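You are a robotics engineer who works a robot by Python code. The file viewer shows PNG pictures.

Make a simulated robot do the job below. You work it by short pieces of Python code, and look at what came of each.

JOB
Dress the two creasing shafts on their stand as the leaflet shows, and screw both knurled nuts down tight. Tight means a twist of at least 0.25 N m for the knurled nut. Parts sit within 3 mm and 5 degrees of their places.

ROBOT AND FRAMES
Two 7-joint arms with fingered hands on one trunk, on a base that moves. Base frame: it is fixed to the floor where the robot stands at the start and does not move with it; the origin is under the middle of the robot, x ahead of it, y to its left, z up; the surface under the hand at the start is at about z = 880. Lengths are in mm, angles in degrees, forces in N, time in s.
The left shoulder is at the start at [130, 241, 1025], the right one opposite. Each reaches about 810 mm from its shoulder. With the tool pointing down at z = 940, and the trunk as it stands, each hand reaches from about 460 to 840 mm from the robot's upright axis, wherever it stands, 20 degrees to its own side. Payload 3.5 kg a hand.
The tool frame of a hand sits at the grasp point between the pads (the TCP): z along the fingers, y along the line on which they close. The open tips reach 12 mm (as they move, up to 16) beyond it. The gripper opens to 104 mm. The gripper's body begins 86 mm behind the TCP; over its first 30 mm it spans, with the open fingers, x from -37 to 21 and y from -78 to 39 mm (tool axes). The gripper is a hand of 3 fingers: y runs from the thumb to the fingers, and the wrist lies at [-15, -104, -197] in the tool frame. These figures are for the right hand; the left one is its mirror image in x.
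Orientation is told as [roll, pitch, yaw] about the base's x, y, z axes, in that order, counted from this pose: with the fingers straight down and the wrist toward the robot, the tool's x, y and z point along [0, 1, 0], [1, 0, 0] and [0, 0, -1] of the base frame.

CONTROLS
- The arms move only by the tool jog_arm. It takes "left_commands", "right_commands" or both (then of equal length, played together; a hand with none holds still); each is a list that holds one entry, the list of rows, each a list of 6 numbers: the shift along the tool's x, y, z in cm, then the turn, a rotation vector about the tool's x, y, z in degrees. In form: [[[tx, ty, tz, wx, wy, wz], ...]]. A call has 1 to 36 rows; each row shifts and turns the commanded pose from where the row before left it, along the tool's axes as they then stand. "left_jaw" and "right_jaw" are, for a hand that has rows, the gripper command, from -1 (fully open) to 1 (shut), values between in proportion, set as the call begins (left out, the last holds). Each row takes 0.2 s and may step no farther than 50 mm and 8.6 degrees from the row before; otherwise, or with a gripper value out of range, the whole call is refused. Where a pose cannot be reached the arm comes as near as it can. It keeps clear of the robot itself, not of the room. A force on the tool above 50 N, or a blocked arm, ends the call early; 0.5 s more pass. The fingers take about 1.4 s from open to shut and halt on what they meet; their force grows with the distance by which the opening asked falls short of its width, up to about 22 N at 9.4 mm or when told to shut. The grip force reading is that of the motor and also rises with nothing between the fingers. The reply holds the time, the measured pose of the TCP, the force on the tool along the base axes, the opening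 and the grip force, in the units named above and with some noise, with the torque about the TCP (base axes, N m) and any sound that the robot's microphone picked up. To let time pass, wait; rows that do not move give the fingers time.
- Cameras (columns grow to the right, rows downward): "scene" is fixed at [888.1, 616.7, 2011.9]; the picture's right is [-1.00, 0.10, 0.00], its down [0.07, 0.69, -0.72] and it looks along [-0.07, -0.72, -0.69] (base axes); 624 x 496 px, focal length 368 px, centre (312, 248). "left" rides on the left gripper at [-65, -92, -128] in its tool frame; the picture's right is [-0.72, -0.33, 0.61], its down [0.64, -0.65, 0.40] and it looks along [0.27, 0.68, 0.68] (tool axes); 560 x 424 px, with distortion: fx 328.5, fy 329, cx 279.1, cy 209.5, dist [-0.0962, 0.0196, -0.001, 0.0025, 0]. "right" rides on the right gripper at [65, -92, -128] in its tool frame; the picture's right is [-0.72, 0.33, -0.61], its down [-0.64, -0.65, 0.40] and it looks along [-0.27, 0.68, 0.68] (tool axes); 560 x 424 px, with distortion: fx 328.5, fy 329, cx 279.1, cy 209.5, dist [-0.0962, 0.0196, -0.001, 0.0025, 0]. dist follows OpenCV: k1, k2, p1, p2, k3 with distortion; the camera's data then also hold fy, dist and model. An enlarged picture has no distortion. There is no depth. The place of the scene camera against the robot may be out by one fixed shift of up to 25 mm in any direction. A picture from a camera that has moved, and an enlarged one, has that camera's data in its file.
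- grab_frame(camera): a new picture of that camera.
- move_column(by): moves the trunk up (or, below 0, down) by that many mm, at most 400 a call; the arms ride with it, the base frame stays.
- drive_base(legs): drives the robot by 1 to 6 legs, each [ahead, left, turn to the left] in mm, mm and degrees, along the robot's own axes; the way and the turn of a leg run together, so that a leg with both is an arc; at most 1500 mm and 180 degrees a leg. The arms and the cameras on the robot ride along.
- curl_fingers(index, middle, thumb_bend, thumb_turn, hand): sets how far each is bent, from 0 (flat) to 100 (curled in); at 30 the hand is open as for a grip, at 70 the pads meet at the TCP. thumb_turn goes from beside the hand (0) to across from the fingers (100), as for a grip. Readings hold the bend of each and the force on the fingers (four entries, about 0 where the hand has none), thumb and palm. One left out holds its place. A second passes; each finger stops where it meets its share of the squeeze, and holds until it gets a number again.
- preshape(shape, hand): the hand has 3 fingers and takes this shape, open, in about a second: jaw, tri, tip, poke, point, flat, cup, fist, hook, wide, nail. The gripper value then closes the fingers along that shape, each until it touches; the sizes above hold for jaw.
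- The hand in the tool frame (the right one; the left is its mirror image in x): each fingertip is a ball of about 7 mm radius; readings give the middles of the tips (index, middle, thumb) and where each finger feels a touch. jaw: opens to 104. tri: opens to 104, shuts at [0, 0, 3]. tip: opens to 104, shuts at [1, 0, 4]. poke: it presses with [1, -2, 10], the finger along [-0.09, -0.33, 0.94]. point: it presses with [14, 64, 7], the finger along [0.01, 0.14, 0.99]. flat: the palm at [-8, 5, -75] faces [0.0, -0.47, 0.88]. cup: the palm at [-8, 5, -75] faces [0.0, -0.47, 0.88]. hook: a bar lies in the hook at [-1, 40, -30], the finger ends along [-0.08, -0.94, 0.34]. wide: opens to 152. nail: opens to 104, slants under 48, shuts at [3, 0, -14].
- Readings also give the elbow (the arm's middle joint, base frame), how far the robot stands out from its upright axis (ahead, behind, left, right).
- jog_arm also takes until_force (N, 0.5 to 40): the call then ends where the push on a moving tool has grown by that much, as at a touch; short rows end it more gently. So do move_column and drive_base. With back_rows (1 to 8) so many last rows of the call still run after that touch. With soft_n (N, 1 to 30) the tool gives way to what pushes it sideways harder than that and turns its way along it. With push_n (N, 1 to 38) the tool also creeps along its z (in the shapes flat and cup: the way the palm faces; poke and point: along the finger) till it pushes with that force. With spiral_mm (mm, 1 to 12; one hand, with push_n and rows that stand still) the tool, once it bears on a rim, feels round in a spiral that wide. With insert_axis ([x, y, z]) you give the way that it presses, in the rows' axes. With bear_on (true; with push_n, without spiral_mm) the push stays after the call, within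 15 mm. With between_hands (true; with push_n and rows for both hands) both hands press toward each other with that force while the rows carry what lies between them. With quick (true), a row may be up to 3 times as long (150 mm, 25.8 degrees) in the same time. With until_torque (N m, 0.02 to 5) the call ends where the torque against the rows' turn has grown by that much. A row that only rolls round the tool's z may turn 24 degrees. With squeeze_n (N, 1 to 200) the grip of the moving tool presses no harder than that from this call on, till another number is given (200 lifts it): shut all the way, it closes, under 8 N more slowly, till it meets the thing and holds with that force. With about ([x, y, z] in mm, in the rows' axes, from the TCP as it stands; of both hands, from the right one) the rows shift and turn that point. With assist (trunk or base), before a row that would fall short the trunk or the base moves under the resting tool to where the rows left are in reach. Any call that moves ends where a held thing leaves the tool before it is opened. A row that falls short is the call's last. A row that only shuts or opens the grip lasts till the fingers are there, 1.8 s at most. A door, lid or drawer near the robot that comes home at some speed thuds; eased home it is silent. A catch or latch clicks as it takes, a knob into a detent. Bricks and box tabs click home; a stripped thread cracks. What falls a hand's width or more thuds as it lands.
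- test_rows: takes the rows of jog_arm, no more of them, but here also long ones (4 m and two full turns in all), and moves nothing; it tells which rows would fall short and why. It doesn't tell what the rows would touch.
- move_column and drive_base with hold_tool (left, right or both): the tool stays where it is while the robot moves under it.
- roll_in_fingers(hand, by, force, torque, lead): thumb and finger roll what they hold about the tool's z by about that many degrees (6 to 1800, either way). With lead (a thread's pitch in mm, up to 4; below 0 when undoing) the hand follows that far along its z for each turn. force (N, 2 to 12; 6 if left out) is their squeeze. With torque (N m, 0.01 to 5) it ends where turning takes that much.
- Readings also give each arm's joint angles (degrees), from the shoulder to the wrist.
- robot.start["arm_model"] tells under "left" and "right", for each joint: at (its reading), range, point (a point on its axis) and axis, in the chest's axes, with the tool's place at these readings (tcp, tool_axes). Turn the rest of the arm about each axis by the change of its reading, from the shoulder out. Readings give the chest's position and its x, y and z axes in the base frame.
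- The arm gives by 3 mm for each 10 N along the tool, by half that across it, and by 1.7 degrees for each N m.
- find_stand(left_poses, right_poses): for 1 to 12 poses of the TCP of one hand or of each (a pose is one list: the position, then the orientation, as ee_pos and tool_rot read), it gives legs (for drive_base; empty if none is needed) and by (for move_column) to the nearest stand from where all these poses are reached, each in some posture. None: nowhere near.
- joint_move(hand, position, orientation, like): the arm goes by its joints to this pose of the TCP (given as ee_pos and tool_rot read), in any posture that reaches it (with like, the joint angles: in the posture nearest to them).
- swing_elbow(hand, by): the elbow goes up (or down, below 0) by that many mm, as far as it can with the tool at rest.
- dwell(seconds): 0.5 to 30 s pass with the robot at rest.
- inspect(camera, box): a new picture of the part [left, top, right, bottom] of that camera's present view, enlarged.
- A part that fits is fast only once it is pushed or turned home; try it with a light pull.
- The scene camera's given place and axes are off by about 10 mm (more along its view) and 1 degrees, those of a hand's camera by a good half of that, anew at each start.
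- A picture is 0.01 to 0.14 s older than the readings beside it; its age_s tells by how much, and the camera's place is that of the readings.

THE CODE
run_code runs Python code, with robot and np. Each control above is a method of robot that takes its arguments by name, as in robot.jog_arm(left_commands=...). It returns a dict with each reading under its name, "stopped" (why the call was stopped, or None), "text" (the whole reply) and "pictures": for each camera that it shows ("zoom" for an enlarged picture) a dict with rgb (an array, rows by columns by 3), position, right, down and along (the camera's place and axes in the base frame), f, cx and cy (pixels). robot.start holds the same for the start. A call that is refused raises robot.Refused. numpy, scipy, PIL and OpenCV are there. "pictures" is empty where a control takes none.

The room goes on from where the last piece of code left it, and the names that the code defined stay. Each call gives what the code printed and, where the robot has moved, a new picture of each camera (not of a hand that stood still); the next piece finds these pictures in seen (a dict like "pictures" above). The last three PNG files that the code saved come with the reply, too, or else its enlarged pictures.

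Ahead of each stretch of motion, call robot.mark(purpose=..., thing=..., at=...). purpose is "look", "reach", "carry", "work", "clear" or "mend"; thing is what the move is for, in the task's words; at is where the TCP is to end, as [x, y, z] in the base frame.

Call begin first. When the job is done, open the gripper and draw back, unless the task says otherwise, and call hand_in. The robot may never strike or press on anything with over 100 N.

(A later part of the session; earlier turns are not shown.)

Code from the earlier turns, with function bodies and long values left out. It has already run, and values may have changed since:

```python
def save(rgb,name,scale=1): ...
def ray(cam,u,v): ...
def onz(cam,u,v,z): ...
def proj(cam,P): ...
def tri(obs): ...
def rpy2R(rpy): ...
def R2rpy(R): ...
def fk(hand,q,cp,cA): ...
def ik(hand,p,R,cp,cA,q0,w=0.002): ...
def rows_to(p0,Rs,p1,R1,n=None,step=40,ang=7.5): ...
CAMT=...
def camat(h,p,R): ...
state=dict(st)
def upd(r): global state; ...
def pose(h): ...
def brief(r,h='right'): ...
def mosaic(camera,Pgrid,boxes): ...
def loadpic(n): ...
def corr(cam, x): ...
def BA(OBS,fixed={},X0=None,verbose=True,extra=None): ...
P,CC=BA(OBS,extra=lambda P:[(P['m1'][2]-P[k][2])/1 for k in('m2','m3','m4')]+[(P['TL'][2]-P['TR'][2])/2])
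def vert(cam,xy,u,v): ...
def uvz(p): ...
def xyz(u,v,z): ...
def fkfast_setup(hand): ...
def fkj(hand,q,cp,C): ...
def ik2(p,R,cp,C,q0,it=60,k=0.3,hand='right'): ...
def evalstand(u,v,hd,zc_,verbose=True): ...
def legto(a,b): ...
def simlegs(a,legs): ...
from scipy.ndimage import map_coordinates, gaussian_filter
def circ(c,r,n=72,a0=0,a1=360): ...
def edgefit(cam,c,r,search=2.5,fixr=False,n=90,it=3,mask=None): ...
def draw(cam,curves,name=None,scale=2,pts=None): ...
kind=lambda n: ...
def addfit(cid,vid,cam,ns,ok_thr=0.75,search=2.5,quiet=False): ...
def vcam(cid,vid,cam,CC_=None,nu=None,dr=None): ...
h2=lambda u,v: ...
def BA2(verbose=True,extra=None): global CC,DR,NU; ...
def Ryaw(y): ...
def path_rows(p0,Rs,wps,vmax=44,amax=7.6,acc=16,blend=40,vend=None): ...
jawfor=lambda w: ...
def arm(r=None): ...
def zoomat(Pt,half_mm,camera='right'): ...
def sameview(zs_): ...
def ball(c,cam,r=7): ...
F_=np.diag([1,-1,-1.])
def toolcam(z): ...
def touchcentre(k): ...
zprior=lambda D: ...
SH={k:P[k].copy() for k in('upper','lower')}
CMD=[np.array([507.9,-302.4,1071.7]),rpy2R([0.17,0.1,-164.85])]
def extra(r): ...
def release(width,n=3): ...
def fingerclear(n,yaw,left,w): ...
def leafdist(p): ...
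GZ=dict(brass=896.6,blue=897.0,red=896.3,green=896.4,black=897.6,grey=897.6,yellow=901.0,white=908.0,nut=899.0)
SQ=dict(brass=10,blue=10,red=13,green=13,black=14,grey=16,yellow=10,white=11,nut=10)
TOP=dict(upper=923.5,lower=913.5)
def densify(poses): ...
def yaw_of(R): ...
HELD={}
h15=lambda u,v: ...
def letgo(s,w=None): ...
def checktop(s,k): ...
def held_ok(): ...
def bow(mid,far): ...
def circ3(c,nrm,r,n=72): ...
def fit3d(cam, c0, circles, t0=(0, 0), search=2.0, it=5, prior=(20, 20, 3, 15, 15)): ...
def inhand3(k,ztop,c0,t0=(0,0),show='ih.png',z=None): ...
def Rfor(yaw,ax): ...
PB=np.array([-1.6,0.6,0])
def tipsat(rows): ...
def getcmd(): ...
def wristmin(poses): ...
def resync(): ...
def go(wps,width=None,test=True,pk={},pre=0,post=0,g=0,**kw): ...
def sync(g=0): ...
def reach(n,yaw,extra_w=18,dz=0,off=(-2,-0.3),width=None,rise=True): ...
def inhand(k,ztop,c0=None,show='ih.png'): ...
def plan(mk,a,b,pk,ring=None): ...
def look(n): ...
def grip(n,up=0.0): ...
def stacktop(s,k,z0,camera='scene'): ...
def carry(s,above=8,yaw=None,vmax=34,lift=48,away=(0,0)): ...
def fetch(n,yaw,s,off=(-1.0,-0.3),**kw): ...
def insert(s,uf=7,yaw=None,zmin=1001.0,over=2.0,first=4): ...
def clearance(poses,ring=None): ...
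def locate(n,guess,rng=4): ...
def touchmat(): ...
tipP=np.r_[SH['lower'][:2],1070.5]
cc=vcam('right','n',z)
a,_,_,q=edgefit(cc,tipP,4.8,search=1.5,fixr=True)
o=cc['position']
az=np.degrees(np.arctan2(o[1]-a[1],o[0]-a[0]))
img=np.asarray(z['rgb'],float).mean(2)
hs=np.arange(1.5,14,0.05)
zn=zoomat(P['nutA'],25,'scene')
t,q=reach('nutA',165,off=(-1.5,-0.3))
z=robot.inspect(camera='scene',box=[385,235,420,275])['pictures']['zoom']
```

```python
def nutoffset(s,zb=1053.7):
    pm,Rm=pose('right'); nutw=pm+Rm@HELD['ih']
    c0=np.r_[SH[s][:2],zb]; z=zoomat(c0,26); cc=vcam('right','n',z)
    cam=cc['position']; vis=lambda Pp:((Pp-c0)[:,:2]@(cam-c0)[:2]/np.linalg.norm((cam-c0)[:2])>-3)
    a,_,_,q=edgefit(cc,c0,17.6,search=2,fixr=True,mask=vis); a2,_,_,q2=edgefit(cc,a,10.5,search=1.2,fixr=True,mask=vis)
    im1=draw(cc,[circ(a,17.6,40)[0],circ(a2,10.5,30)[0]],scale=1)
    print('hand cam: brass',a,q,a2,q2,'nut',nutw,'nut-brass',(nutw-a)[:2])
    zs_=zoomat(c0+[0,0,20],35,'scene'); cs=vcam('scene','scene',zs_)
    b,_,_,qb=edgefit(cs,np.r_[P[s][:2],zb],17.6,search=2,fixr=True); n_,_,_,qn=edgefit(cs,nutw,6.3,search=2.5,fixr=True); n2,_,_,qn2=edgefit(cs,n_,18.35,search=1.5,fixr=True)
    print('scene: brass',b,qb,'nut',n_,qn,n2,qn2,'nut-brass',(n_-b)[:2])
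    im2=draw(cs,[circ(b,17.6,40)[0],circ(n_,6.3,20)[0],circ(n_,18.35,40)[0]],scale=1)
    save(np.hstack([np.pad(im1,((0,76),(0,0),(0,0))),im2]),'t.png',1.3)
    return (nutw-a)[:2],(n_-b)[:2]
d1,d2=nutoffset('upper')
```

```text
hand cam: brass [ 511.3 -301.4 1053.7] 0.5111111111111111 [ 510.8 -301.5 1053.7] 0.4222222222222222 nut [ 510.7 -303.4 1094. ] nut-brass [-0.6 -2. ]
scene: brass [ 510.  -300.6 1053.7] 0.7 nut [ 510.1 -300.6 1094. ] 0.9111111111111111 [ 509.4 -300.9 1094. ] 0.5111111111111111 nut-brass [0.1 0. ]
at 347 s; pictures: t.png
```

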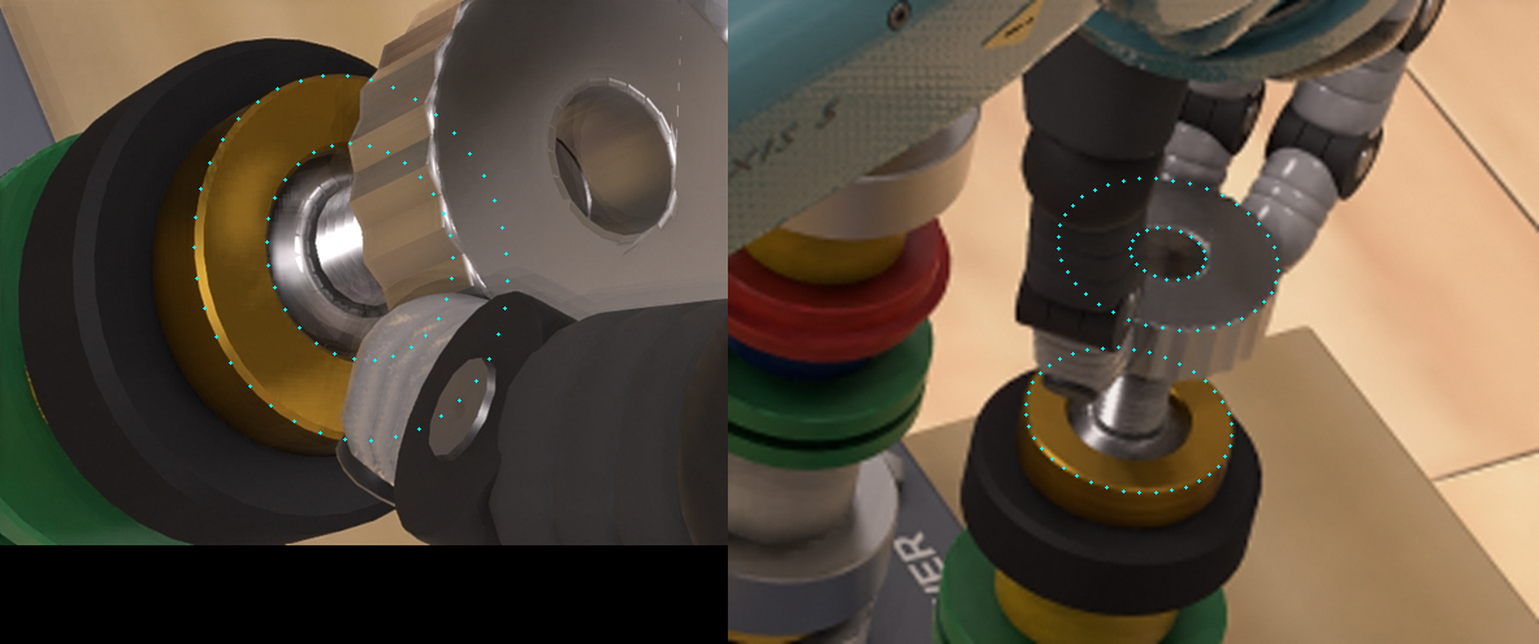

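```python
pm,Rm=pose('right'); nutw=pm+Rm@HELD['ih']
z=zoomat(nutw,26); cc=vcam('right','n',z); a,_,_,q=edgefit(cc,nutw,6.3,search=3.5,fixr=True,it=4); print('world way',a,q,'tool way',nutw,'diff in tool',Rm.T@(a-nutw))
cm=camat('right',pm,Rm); print(z['position'],cm['position'],Rm.T@(z['position']-cm['position']))
print(np.degrees(np.cross(z['along'],cm['along'])),np.degrees(np.cross(z['right'],cm['right'])))
print(CAMT['right'])
```

```text
world way [ 510.7 -300.  1094. ] 0.7888888888888889 tool way [ 510.7 -303.4 1094. ] diff in tool [-2.3 -2.5 -0. ]
[ 619.3 -277.8 1218.5] [ 620.9 -281.1 1219.1] [-3.4 -1.4  0.6]
[-0.   0.3 -0.1] [-0.   0.3 -0.1]
{'p': array([  67.2,  -91.6, -128.6]), 'right': array([-0.7,  0.3, -0.6]), 'down': array([-0.6, -0.7,  0.4]), 'along': array([-0.3,  0.7,  0.7])}
at 347 s; pictures: 606_zoom.png
```

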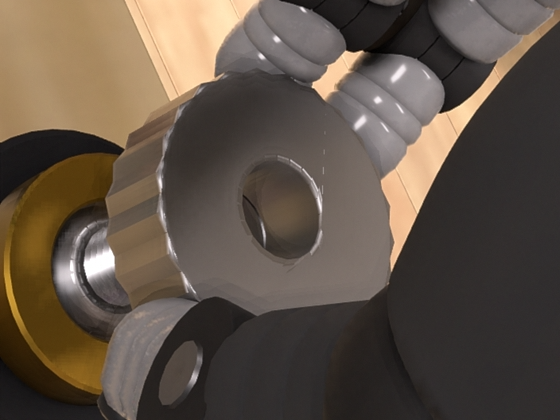

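```python
CAMT['right']['p']=np.array([65.,-92,-128.2])
ih,q,_=inhand('nut',HELD['ztop']); HELD['ih']=ih
resync(); p=CMD[0]+[0.2,-1.3,0]
r=go([(np.r_[p[:2],1087],None,1),(np.r_[p[:2],1073],None)],pk=dict(acc=2,vmax=2),until_force=3.5); extra(r); print(r['right_finger forces'],r.get('right_touch'))
def nutrel(s,show='t.png'):
    pm,Rm=pose('right'); ih,q,z=inhand('nut',HELD['ztop'],show=None); c=toolcam(z); nutw=pm+Rm@ih
    zt=HELD['ztop']+(nutw[2]-1053.7); cam=c['position']; c0=F_@np.r_[ih[:2],zt]
    vis=lambda Pp:((Pp-c0)[:,:2]@(cam-c0)[:2]/np.linalg.norm((cam-c0)[:2])>0)
    a,_,_,qa=edgefit(c,c0,17.6,search=2.5,fixr=True,mask=vis); print('nut top z %.1f'%nutw[2],'brass - nut in tool',(F_@a-ih)[:2],'q %.2f'%qa)
    draw(c,[circ(a,17.6,40)[0],circ(F_@ih,18.35,40)[0]],show,2)
nutrel('upper')
```

```text
in hand flat [-1.7 -1.7 -3.6] q 0.95 | 3d [-1.8 -1.7 -3.6] tilt [0.8 0.7] q 0.83
t 349.1 stopped None | pos [510.3, -305.9, 1073.6] rot [0.1, 0.0, -132.2] F [-0.1, 0.0, -0.9] T [-0.02, 0.01, 0.03] w 28.6 grip 12.1
[8.0, 3.5, 0.1, 0.0, 11.2, 0.0] [[5.1, 15.7, 4.3], [-8.6, 17.5, 3.3], [-0.5, -19.8, 2.9]]
in hand flat [-2.1 -2.3 -3.6] q 0.92 | 3d [-2.2 -2.1 -3.6] tilt [0.5 1.5] q 0.81
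nut top z 1077.2 brass - nut in tool [ 0.1 -0.5] q 0.42
at 349 s; pictures: scene, right, ih.png, t.png
```

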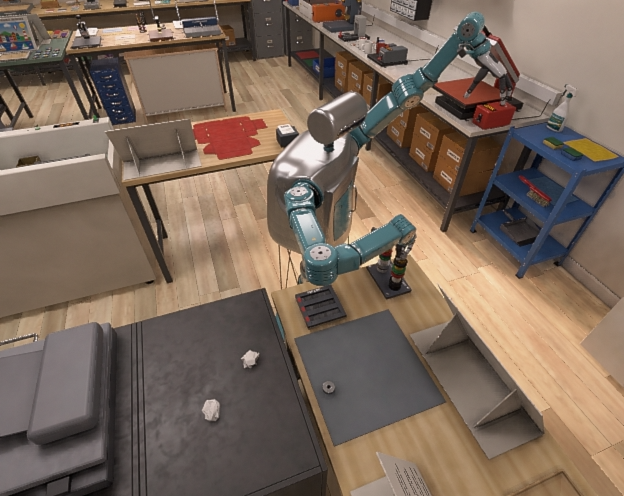

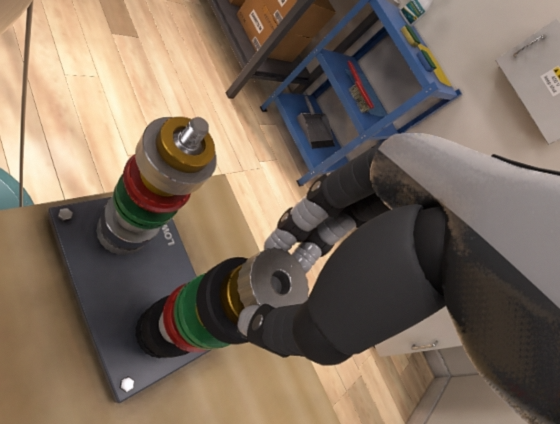

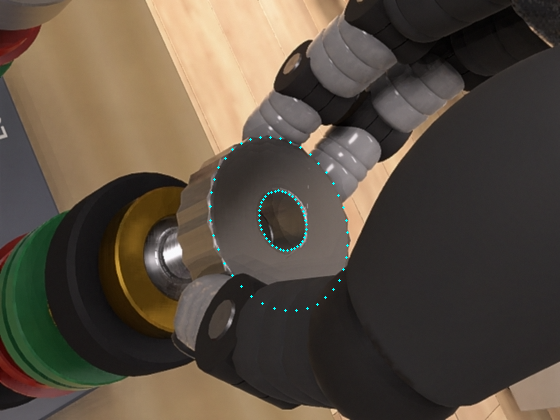

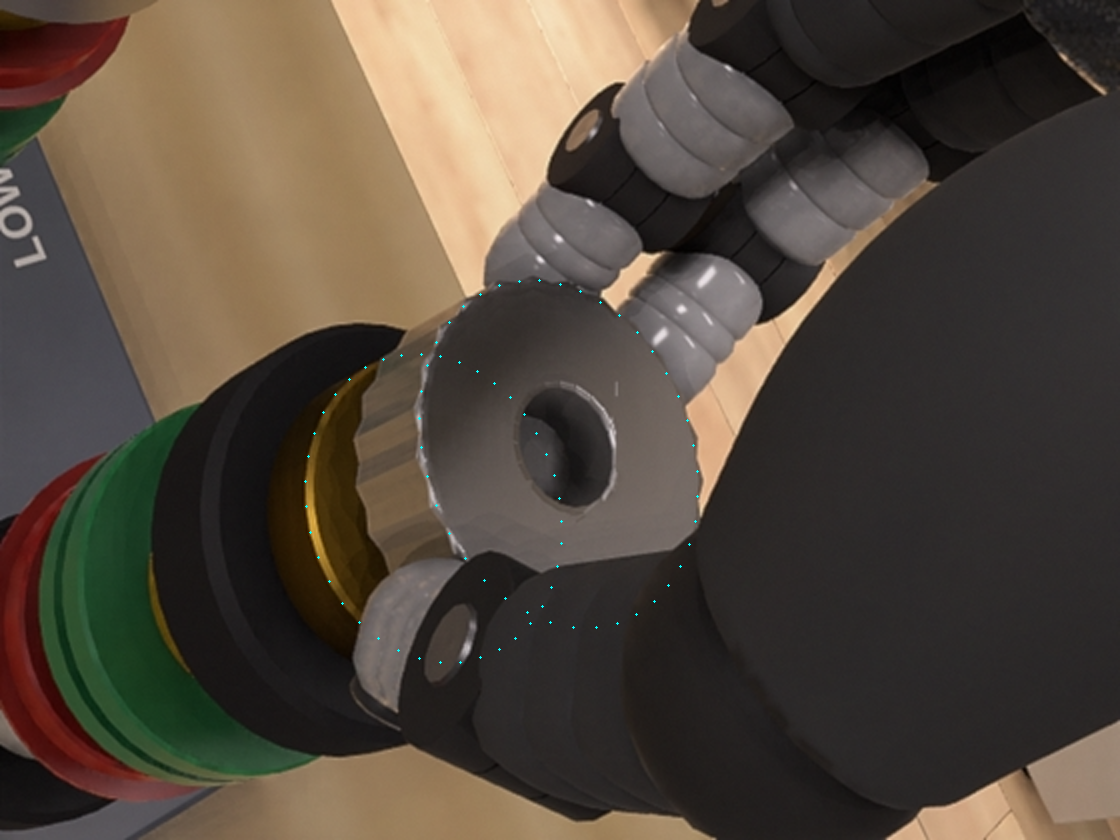

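```python
p=CMD[0].copy()
r=go([(np.r_[p[:2],1065],None)],pk=dict(acc=1,vmax=1),until_force=3.5); extra(r); print(r['right_finger forces'],r.get('right_touch'))
nutrel('upper')
```

```text
t 350.2 stopped stopped in row 3 (right hand): the force on the tool changed by as much as was asked; the commanded pose now lies on the row's line, as far along as the tool got | pos [509.4, -306.0, 1071.5] rot [0.1, 0.0, -132.2] F [1.2, -0.4, -2.6] T [-0.02, -0.01, -0.02] w 27.8 grip 12.0
resync [ 510.  -305.8 1073. ] [   0.    0. -132.]
  >> stopped in row 3 (right hand): the force on the tool changed by as much as was asked; the commanded pose now lies on the row's line, as far along as the tool got
[8.1, 3.6, 0.0, 0.0, 11.0, 0.0] [[4.0, 16.3, 4.1], [-9.4, 16.3, 3.5], [-0.3, -19.0, 2.1]]
in hand flat [-2.  -2.3 -3.6] q 0.87 | 3d [-2.1 -2.2 -3.6] tilt [0.7 1.6] q 0.79
nut top z 1075.1 brass - nut in tool [ 0.6 -1.4] q 0.40
at 350 s; pictures: scene, t.png
```

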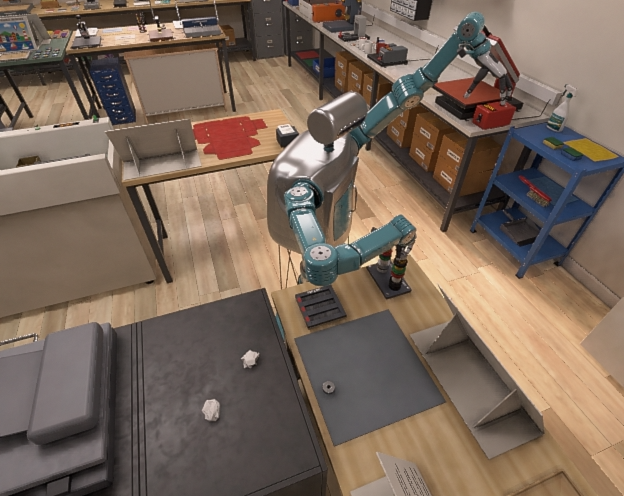

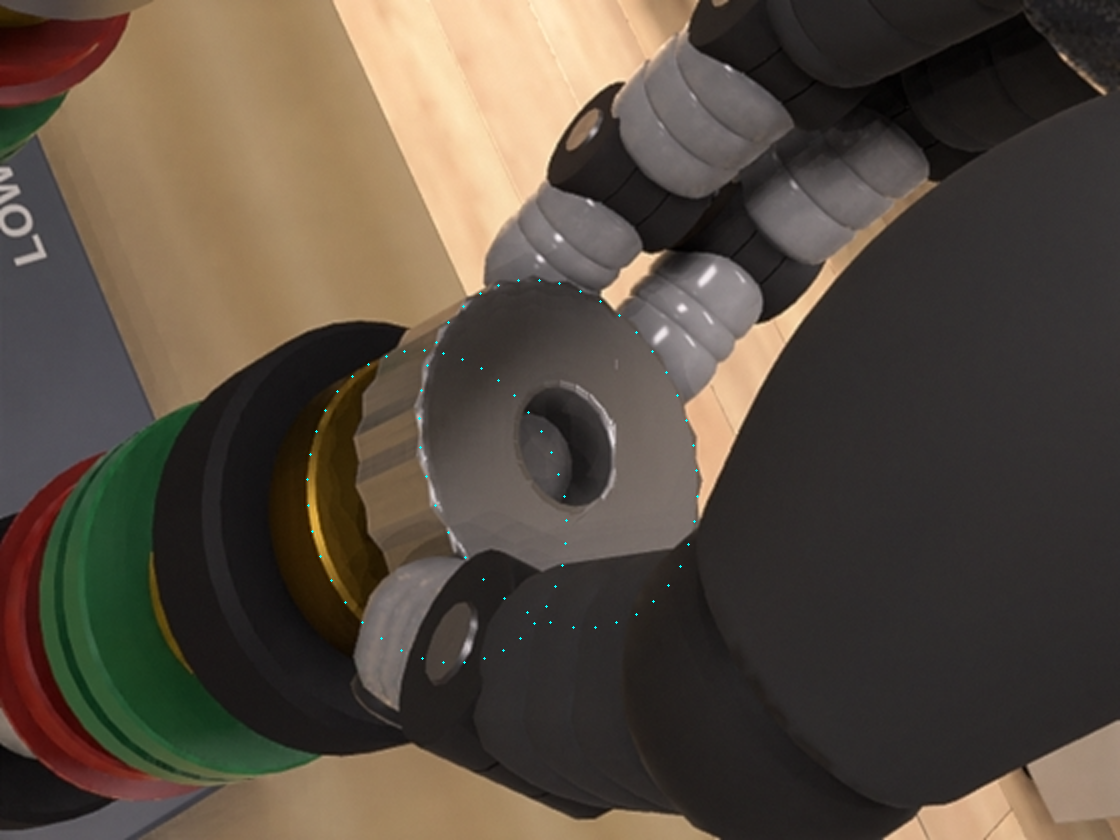

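```python
robot.mark(purpose='work',thing='knurled nut on the UPPER shaft',at=[510.,-304.,1068.])
rows=[[0,0,0,0,0,a] for a in(5,10,14,14,14,14,10,5)]
print(robot.test_rows(right_commands=[rows])['text'])
r=upd(robot.jog_arm(right_commands=[rows],about=[-2.0,-2.0,0],push_n=4,until_torque=0.2)); brief(r); extra(r); print(r['right_finger forces'],r.get('right_touch'),r['right_joint angles'],r["right joints allow a turn about the tool's z of"])
resync(); print(CMD[0],R2rpy(CMD[1])); nutrel('upper')
```

```text
every row is in reach
right fingertips at the last pose, as now bent (base frame): [[491.0, -298.0, 1069.0], [500.0, -284.0, 1070.0], [530.0, -321.0, 1070.0]]
t 352.2 stopped None | pos [506.7, -303.3, 1071.2] rot [0.3, 0.0, 141.9] F [0.9, -1.2, 2.6] T [-0.02, 0.02, 0.03] w 29.1 grip 12.3
[8.5, 3.1, 0.0, 0.0, 12.2, 0.1] [[4.9, 15.9, 3.5], [-7.5, 15.6, 2.7], [0.0, -19.8, 2.9]] [102.3, 43.8, -92.0, 136.3, 59.0, -94.8, 99.7] [80.0, -250.0]
[ 507.1 -303.5 1070. ] [  0.   0. 142.]
in hand flat [-2.2 -2.2 -3.6] q 1.00 | 3d [-2.2 -2.2 -3.6] tilt [-1.1  1.1] q 0.80
nut top z 1074.8 brass - nut in tool [ 0.6 -0.9] q 0.44
at 352 s; pictures: scene, right, t.png
```

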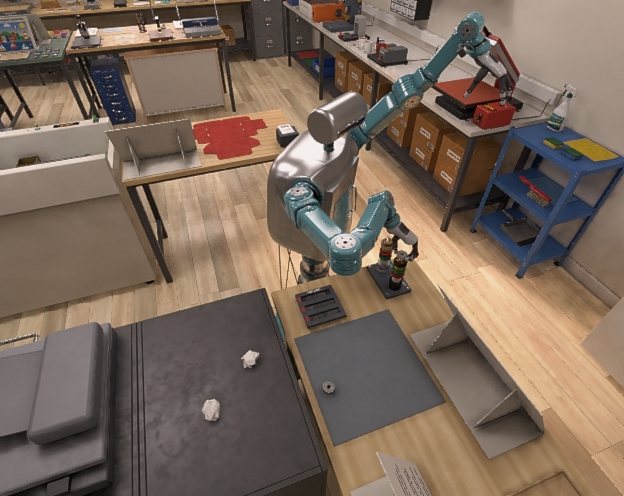

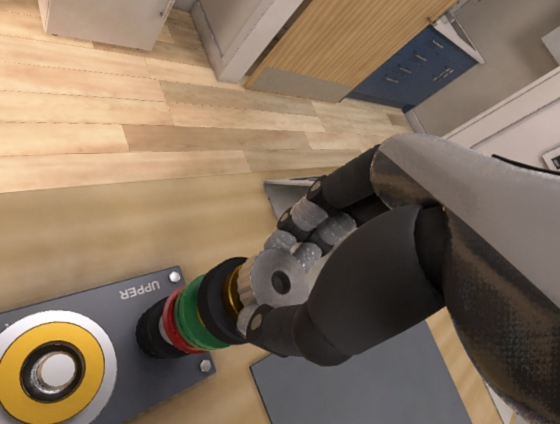

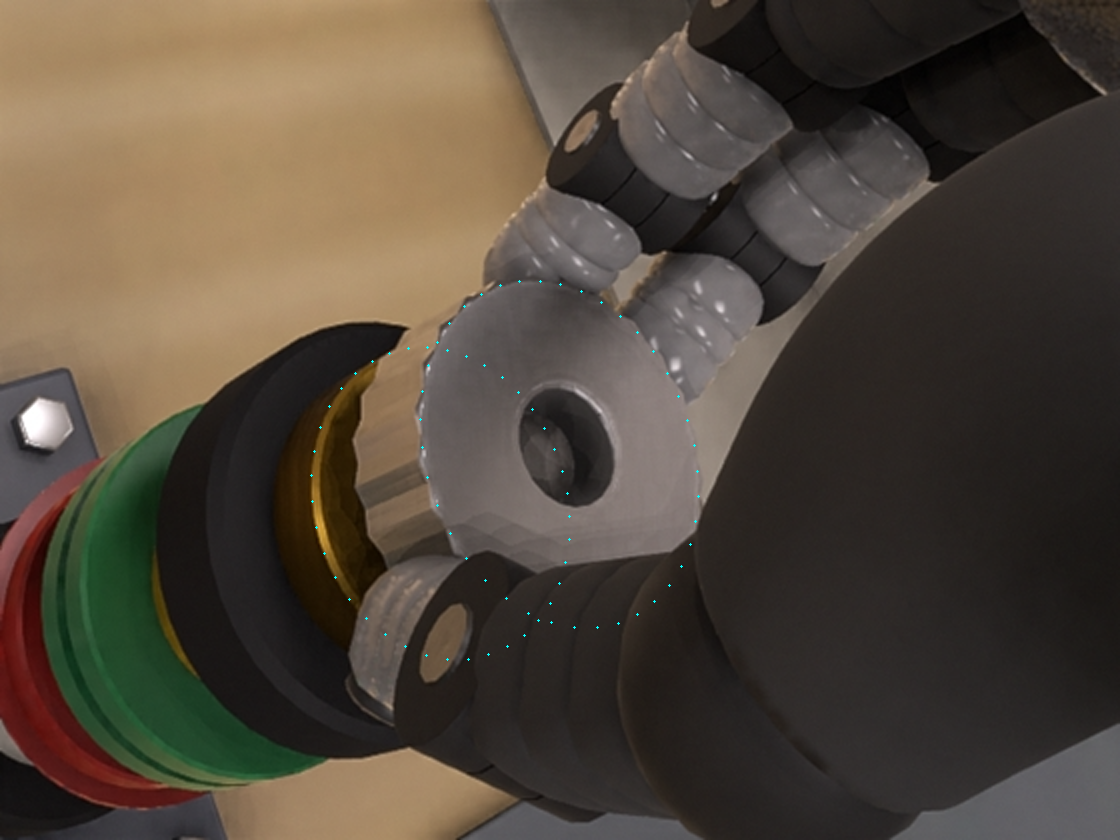

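```python
nut_c=CMD[0]+CMD[1]@np.array([-2.2,-2.2,0]); nut_c[:2]+=np.array([0.9,-1.2])*0.3
r=upd(robot.preshape(shape='tip',hand='right')); brief(r); extra(r); arm()
resync(); R=Ryaw(142); g=np.r_[nut_c[:2],1073.0]-R@np.array([0.8,-0.3,0])
r=go([(g,142)],width=48,pk=dict(acc=1.5,vmax=1.5),post=1); extra(r); arm()
def nutintool(ztop_world,show='t.png',c0=(0,0)):
    z=robot.inspect(camera='right',box=[195,190,365,360])['pictures']['zoom']; c=toolcam(z); zt=pose('right')[0][2]-ztop_world
    best=max([edgefit(c,F_@np.r_[c0[0]+dx,c0[1]+dy,zt],6.3,search=2.5,fixr=True) for dx in(-3,0,3) for dy in(-3,0,3)],key=lambda e:e[3])
    x,n_,q=fit3d(c,best[0],[(0,6.3,0),(0,18.35,0)],search=1.2,prior=(20,20,0.3,10,10))
    print('nut in tool',F_@best[0],'q %.2f'%best[3],'3d',F_@x[:3],np.degrees(-(F_@n_)[:2]),'%.2f'%q)
    draw(c,[circ(best[0],6.3,20)[0],circ(best[0],18.35,40)[0]],show,2); return F_@best[0]
nutintool(1075.5)
```

```text
t 353.1 stopped None | pos [507.8, -305.7, 1071.5] rot [0.0, 0.1, 141.9] F [-0.2, 0.5, 0.7] T [0.02, 0.02, 0.02] w 97.0 grip 0.1
q [102.1, 43.6, -92.1, 136.2, 58.9, -94.9, 99.7] elbow [752.3, -123.2, 1272.5] tips [[1.1, 57.2, 2.7], [-9.1, -3.1, -42.2], [0.4, -56.7, 1.5]] ff [0.0, 0.0, 0.0, 0.1, 0.0, 0.0] chest [763.3, -622.7, 1249.2]
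t 354.9 stopped None | pos [511.6, -303.2, 1072.0] rot [0.0, 0.2, 141.9] F [0.3, -0.4, -0.1] T [0.03, -0.01, 0.0] w 48.3 grip 0.0
q [102.4, 44.3, -91.8, 137.0, 59.4, -95.2, 99.6] elbow [754.6, -118.8, 1274.0] tips [[0.3, 30.7, 3.9], [-8.9, -3.7, -48.2], [-0.4, -33.4, 3.6]] ff [0.0, 0.1, 0.0, 0.0, 0.0, 0.0] chest [761.0, -620.3, 1248.1]
nut in tool [ 1.9 -0.3 -3.5] q 1.00 3d [ 2.3 -0.8 -4.4] [-0.4 -0.6] 0.84
at 355 s; pictures: scene, right, t.png
```

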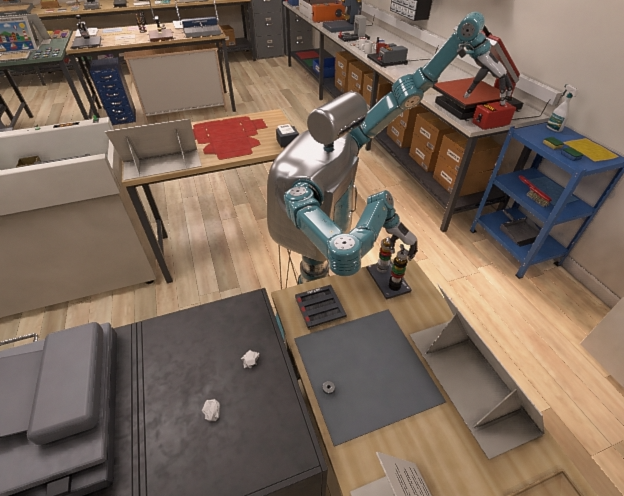

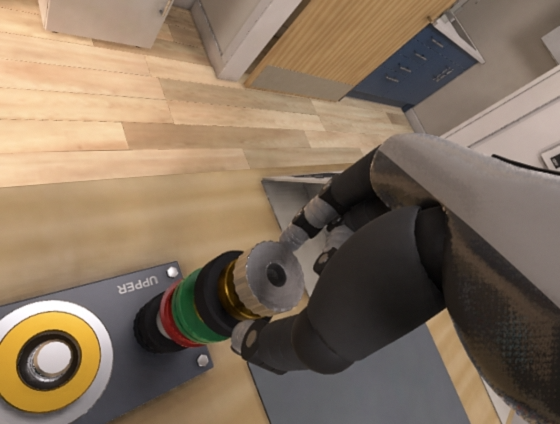

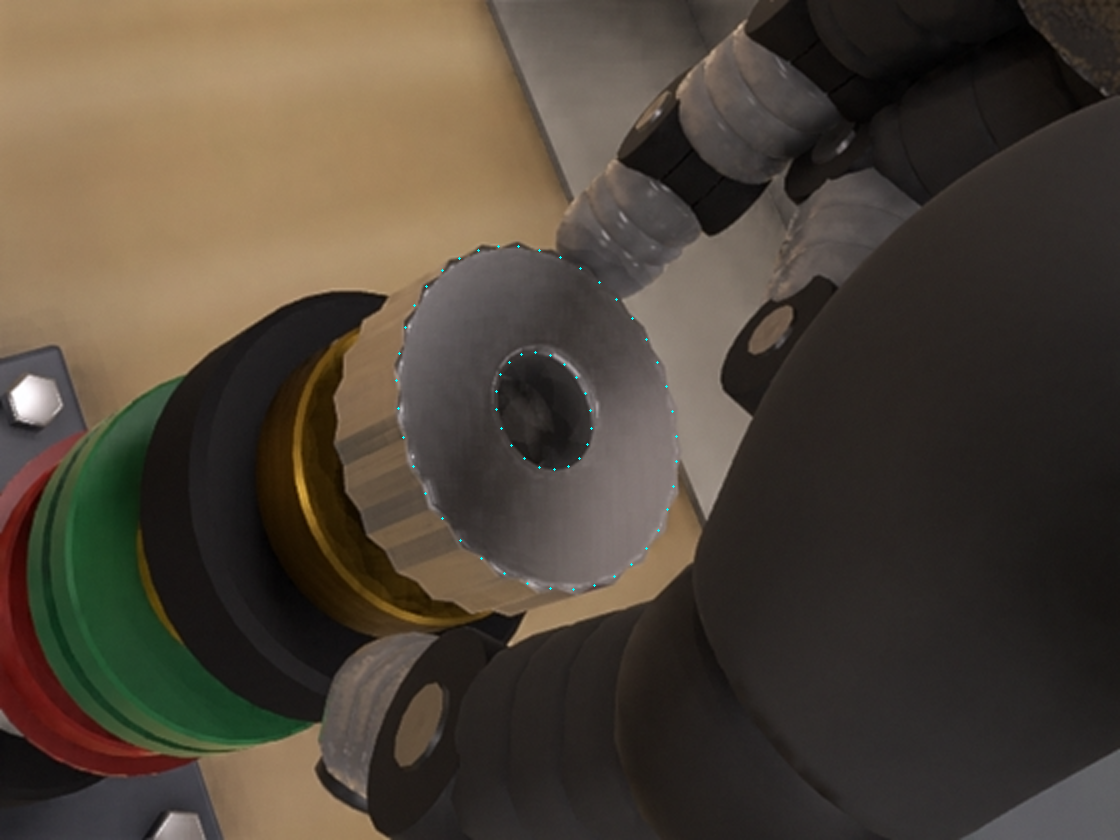

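```python
def nutgap(s,show='t.png'):
    # height of the nut's top over the brass spacer's top, both taken to be on one axis
    pm,Rm=pose('right'); c0=np.r_[SH[s][:2]+[0.5,1.0],1053.7]; z=zoomat(c0+[0,0,10],30); cc=vcam('right','n',z); cam=cc['position']
    vis=lambda Pp:((Pp-c0)[:,:2]@(cam-c0)[:2]/np.linalg.norm((cam-c0)[:2])>4)
    bestn=max([edgefit(cc,np.r_[c0[:2]+[dx,dy],1073],18.35,search=2.5,fixr=True) for dx in(-3,0,3) for dy in(-3,0,3)],key=lambda e:e[3]); nt=edgefit(cc,bestn[0],6.3,search=1.0,fixr=True)[0]
    nt=(nt+bestn[0])/2; d=(nt-cam)/(nt-cam)[2]; out=[]
    img=gaussian_filter(np.asarray(z['rgb'],float),(1,1,0)); az=np.degrees(np.arctan2(*(cam-nt)[1::-1]))
    hs=np.arange(13,27,0.1); prof=[]
    for h_ in hs:
        uv=proj(cc,circ(nt-[0,0,h_],17.75,24,az-50,az+10)[0]); prof.append(np.mean([map_coordinates(img[...,k],[uv[:,1],uv[:,0]],order=1).mean() for k in(0,1)]))
    prof=np.array(prof); pk_=prof-gaussian_filter(prof,10); j=pk_.argmax()
    print('nut top over brass top: %.1f'%hs[j],'q %.2f'%bestn[3])
    draw(cc,[circ(nt,18.35,40)[0],circ(nt-[0,0,hs[j]],17.75,16,az-60,az+60)[0]],show,2); return hs[j]
nutgap('upper','t0.png')
r=upd(robot.roll_in_fingers(hand='right',by=360,force=6,lead=1.75)); brief(r); extra(r); arm()
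nutgap('upper')
```

```text
nut top over brass top: 22.8 q 0.53
t 377.9 stopped None | pos [511.6, -303.8, 1072.2] rot [0.0, 0.2, 141.9] F [-0.4, -0.4, 0.2] T [0.0, 0.0, 0.0] w 35.2 grip 0.1
  >> fingers rolled: 358.0
  >> strokes: 10
q [102.2, 44.3, -91.9, 137.0, 59.1, -95.1, 99.6] elbow [755.0, -120.0, 1272.9] tips [[9.2, 27.2, 4.0], [-9.4, -2.8, -51.2], [-7.8, -26.2, 3.9]] ff [0.0, 0.1, 0.0, 0.0, 0.1, 0.1] chest [761.1, -620.3, 1248.1]
nut top over brass top: 20.3 q 0.63
at 378 s; pictures: scene, right, t0.png, t.png
```

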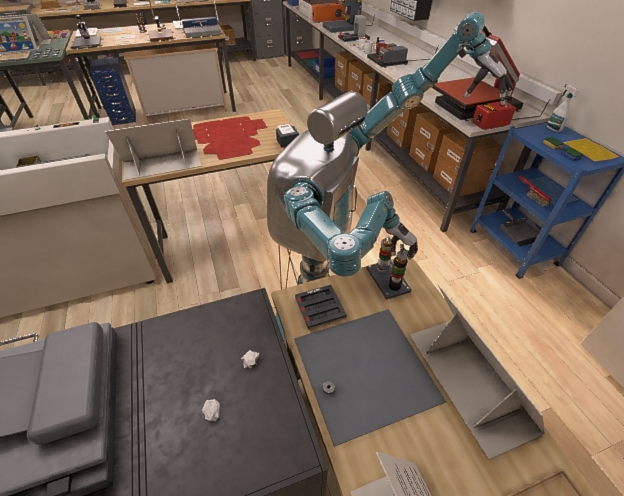

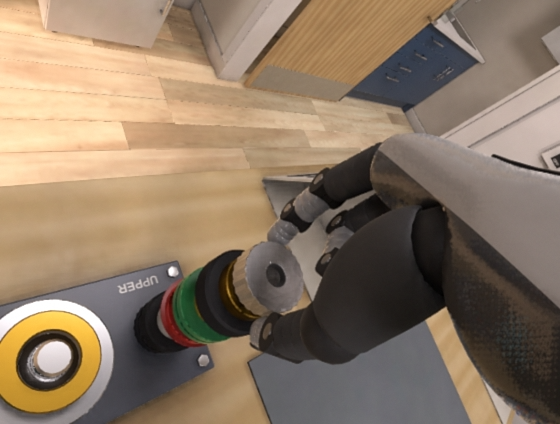

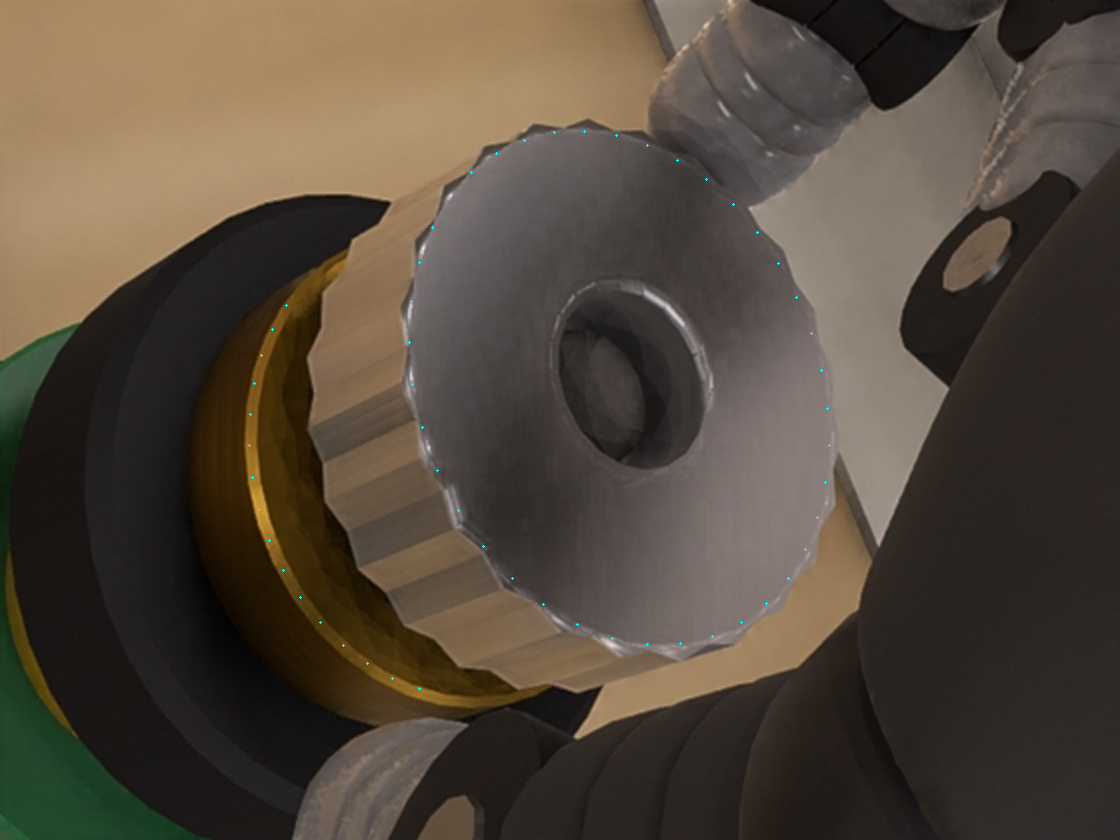

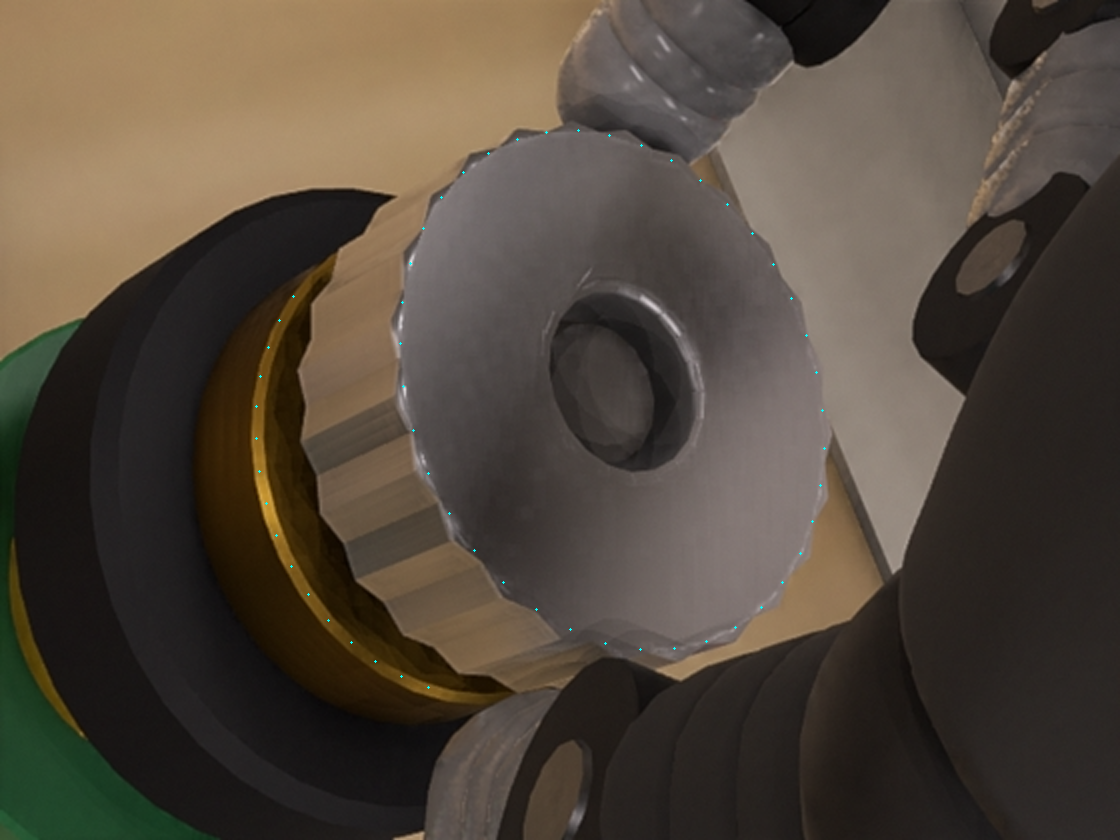

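```python
r=upd(robot.roll_in_fingers(hand='right',by=1000,force=6,lead=1.75,torque=0.35)); print(r['text'])
nutgap('upper')
```

```text
time_s: 437.3
left_ee_pos: [226.9, -582.7, 1505.8]
left_tool_rot: [0.0, 0.1, 150.0]
left_ft_force: [-0.3, 0.2, -0.1]
left_mean force: [0.05, -0.1, 0.04]
left_wrist_torque: [0.02, 0.0, 0.02]
left_width: 103.3
left_finger_force: 0.1
left_shape: jaw
left_bend: [30.0, 30.0, 30.0, 97.0]
left_finger forces: [0.0, 0.0, 0.0, 0.0, 0.0, 0.0]
left_fingertips: [[-5.9, 57.8, 3.4], [11.0, 59.9, 3.7], [0.0, -59.9, 1.7]]
left_joint angles: [140.8, 8.8, -51.1, 21.5, 54.4, -111.7, 8.6]
left_elbow: [439.7, -742.2, 1473.0]
right_ee_pos: [510.0, -301.6, 1066.1]
right_tool_rot: [0.0, 0.2, 141.9]
right_ft_force: [-0.2, 0.5, 0.5]
right_mean force: [0.82, -0.39, 0.09]
right_wrist_torque: [0.04, 0.0, 0.01]
right_width: 36.3
right_finger_force: 0.0
right_shape: tip
right_bend: [54.0, 95.0, 60.0, 100.0]
right_finger forces: [0.0, 0.1, 0.0, 0.0, 0.1, 0.1]
right_fingertips: [[6.9, 27.5, 3.7], [-9.4, -2.8, -51.2], [-6.9, -25.9, 2.4]]
right_joint angles: [101.6, 44.3, -92.4, 137.0, 58.2, -94.9, 99.8]
right_elbow: [754.4, -117.1, 1271.6]
trunk travel left (down, up): [-343.0, 411.0]
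robot x, y, heading: [792.7, -634.1, 150.1]
stands out: [593.0, 240.0, 333.0, 492.0]
chest position: [761.1, -620.3, 1248.1]
chest axes: [[-0.8636, 0.495, -0.0958], [-0.4972, -0.8676, 0.0], [-0.0831, 0.0476, 0.9954]]
fingers rolled: 1000.0
strokes: 29
nut top over brass top: 15.5 q 0.77
at 437 s; pictures: scene, right, t.png
```

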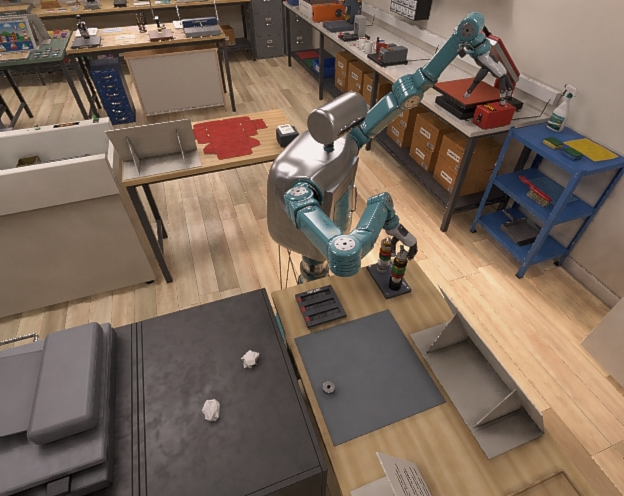

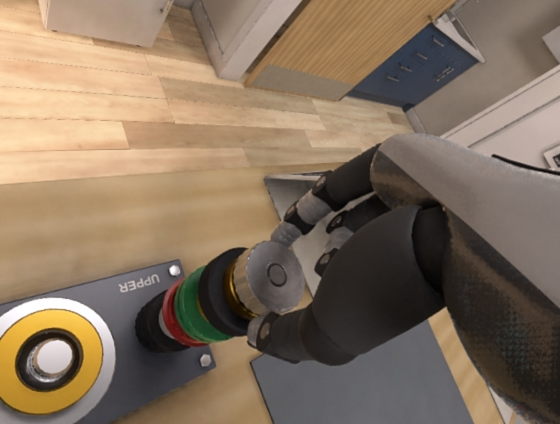

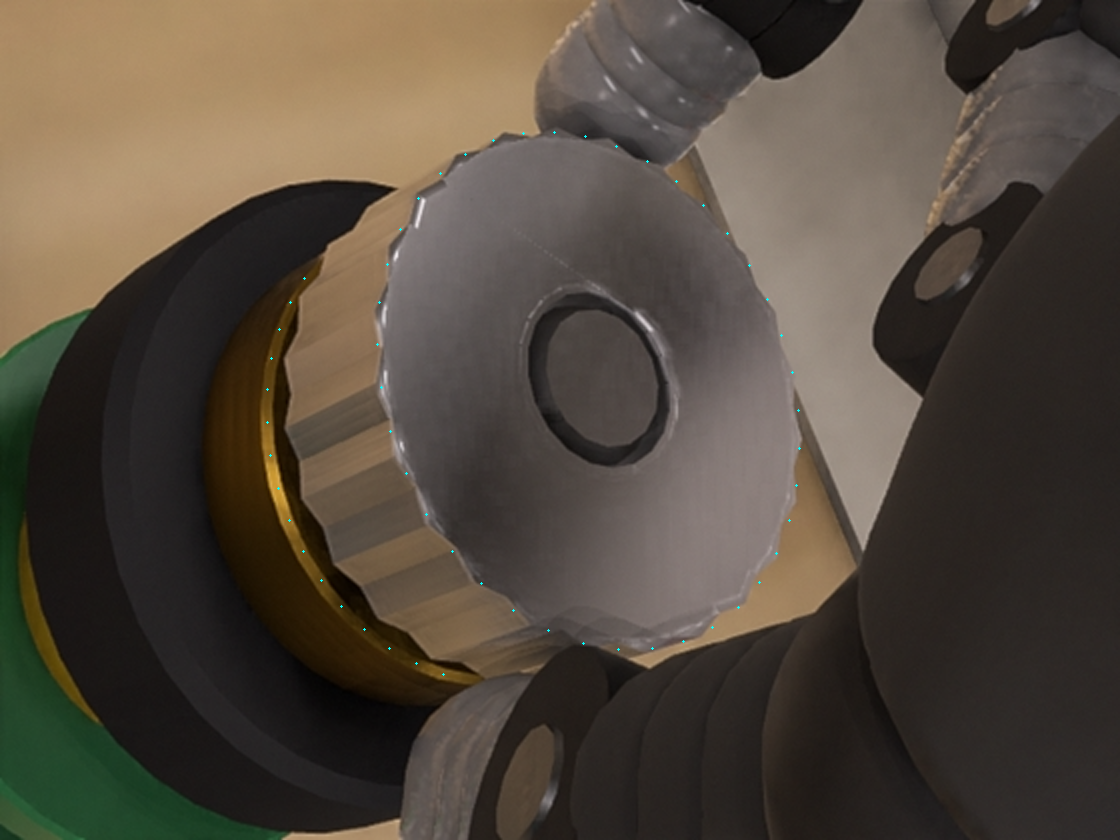

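```python
c=nutintool(1070.4,show='t0.png'); resync()
r=upd(robot.jog_arm(right_commands=[[[0.]*6]*2],right_jaw=1.0,squeeze_n=200)); brief(r); extra(r); arm(); print(r.get('right_touch'))
def twist(c,n=24,step=2.0,lim=0.35):
    r=upd(robot.jog_arm(right_commands=[[[0,0,0,0,0,step]]*n],about=[float(c[0]),float(c[1]),0.],until_torque=lim)); brief(r); extra(r); arm(); print(r.get('right_touch')); resync(); return r
r=twist(c)
```

```text
nut in tool [ 2.  -0.7 -4.3] q 1.00 3d [ 2.6 -1.5 -5.5] [-0.4  0. ] 0.79
t 438.9 stopped None | pos [510.5, -301.5, 1065.7] rot [0.0, 0.2, 141.9] F [1.9, -0.4, 0.0] T [0.0, -0.02, -0.01] w 30.4 grip 22.0
q [101.6, 44.4, -92.4, 137.1, 58.1, -94.9, 99.9] elbow [752.0, -118.5, 1269.7] tips [[0.4, 22.8, 3.2], [-9.1, -4.5, -54.4], [-0.2, -22.4, 3.0]] ff [19.8, 0.0, 0.0, 0.0, 21.0, 0.0] chest [761.2, -620.2, 1248.1]
[[1.1, 20.9, 4.4], None, [0.8, -16.9, 4.0]]
t 445.5 stopped stopped in row 19 (right hand): the torque grew by the amount asked; the commanded pose is now the measured one | pos [519.8, -301.5, 1066.1] rot [-0.7, -0.3, 105.9] F [12.8, 0.6, 0.8] T [0.0, -0.04, 0.12] w 27.0 grip 21.6
  >> stopped in row 19 (right hand): the torque grew by the amount asked; the commanded pose is now the measured one
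q [117.3, 28.0, -109.1, 128.2, 77.4, -101.3, 140.7] elbow [696.1, -167.7, 1342.7] tips [[-0.8, 21.4, 3.1], [-9.4, -1.9, -58.6], [2.0, -19.8, 3.2]] ff [15.9, 0.1, 0.1, 0.0, 21.0, 0.0] chest [764.5, -620.9, 1251.6]
[[2.6, 18.0, 3.6], None, [3.5, -16.0, 3.1]]
at 445 s; pictures: scene, right, t0.png
```

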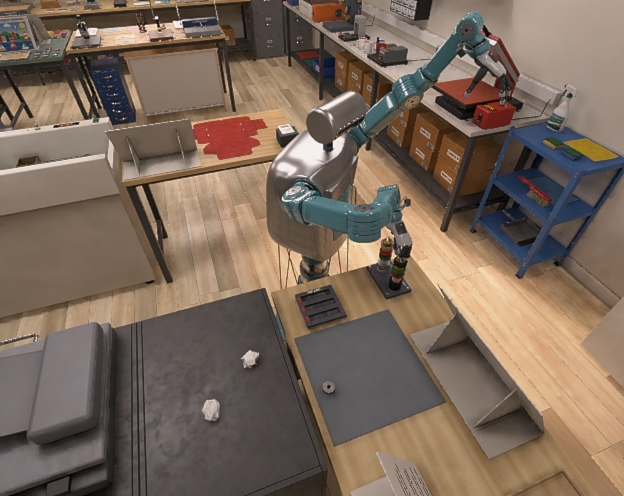

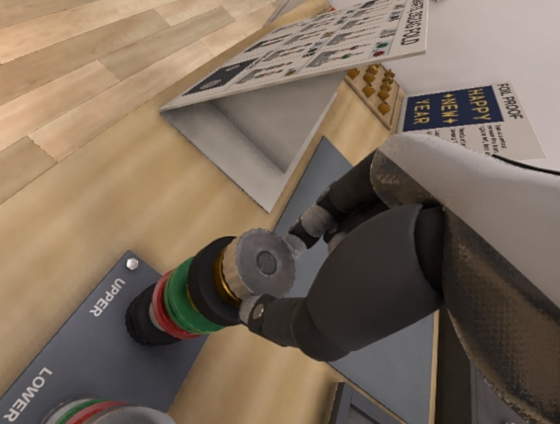

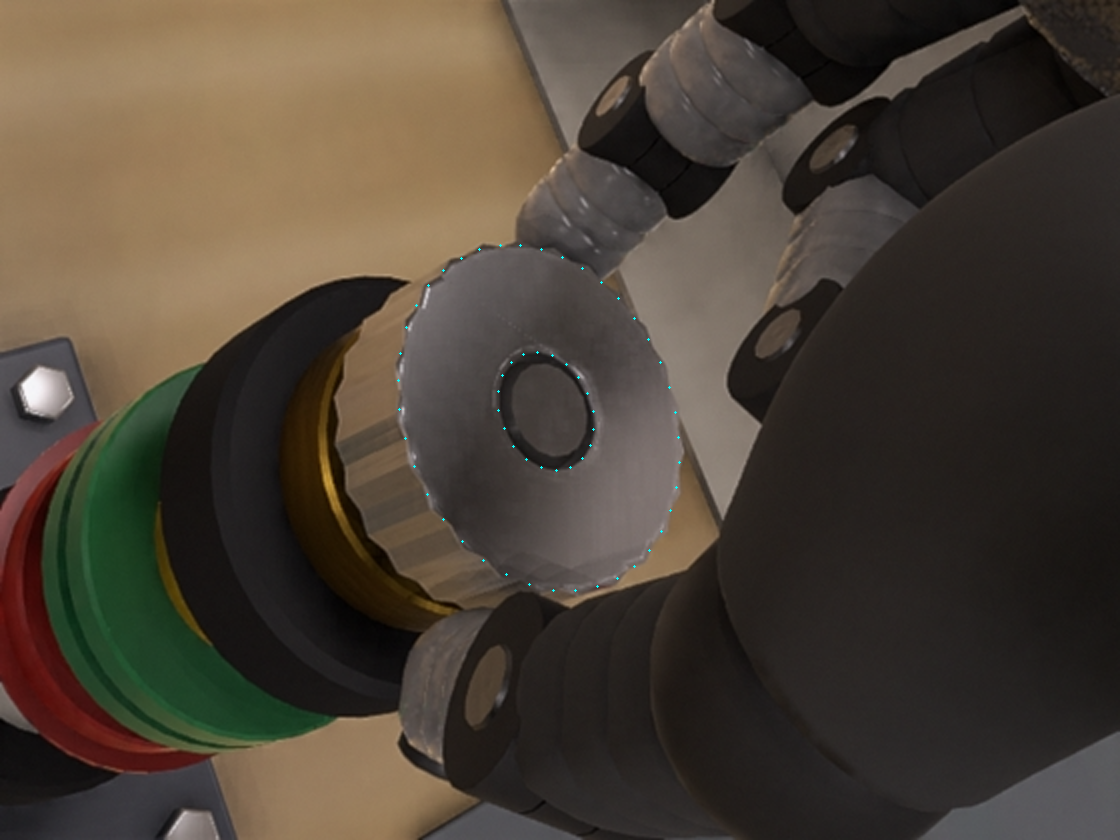

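```python
c=nutintool(1070.4,show='t0.png',c0=(7,0)); pm,Rm=pose('right'); print('nut world',pm+Rm@c,CMD[0])
robot.mark(purpose='work',thing='knurled nut on the UPPER shaft (new grip to tighten)',at=[510.,-303.,1068.])
r=upd(robot.preshape(shape='jaw',hand='right')); brief(r); extra(r); arm(); resync(); print(CMD[0])
c=nutintool(1070.4,show='t0.png',c0=(7,0)); pm,Rm=pose('right'); print('nut world',pm+Rm@c)
```

```text
nut in tool [ 9.8  1.  -4.3] q 1.00 3d [10.4  0.  -5.7] [1.2 1.1] 0.87
nut world [ 510.1 -303.3 1070.3] [ 514.5 -303.2 1065. ]
t 446.4 stopped None | pos [514.8, -303.9, 1066.3] rot [-0.3, -0.6, 105.7] F [-0.6, -1.3, -0.5] T [0.02, 0.01, 0.01] w 94.2 grip 0.0
q [117.3, 27.6, -108.9, 127.5, 77.3, -101.3, 140.9] elbow [691.4, -170.3, 1344.1] tips [[5.4, 54.7, 4.4], [-11.1, 49.6, 5.4], [0.0, -55.5, 3.6]] ff [0.1, 0.0, 0.0, 0.1, 0.0, 0.0] chest [763.6, -621.6, 1249.6]
[ 514.4 -303.2 1065.4]
nut in tool [ 4.8  0.4 -4.1] q 1.00 3d [ 4.8  0.6 -4.1] [-0.2 -0.7] 0.89
nut world [ 510.  -304.8 1070.4]
at 446 s; pictures: scene, right, t0.png
```

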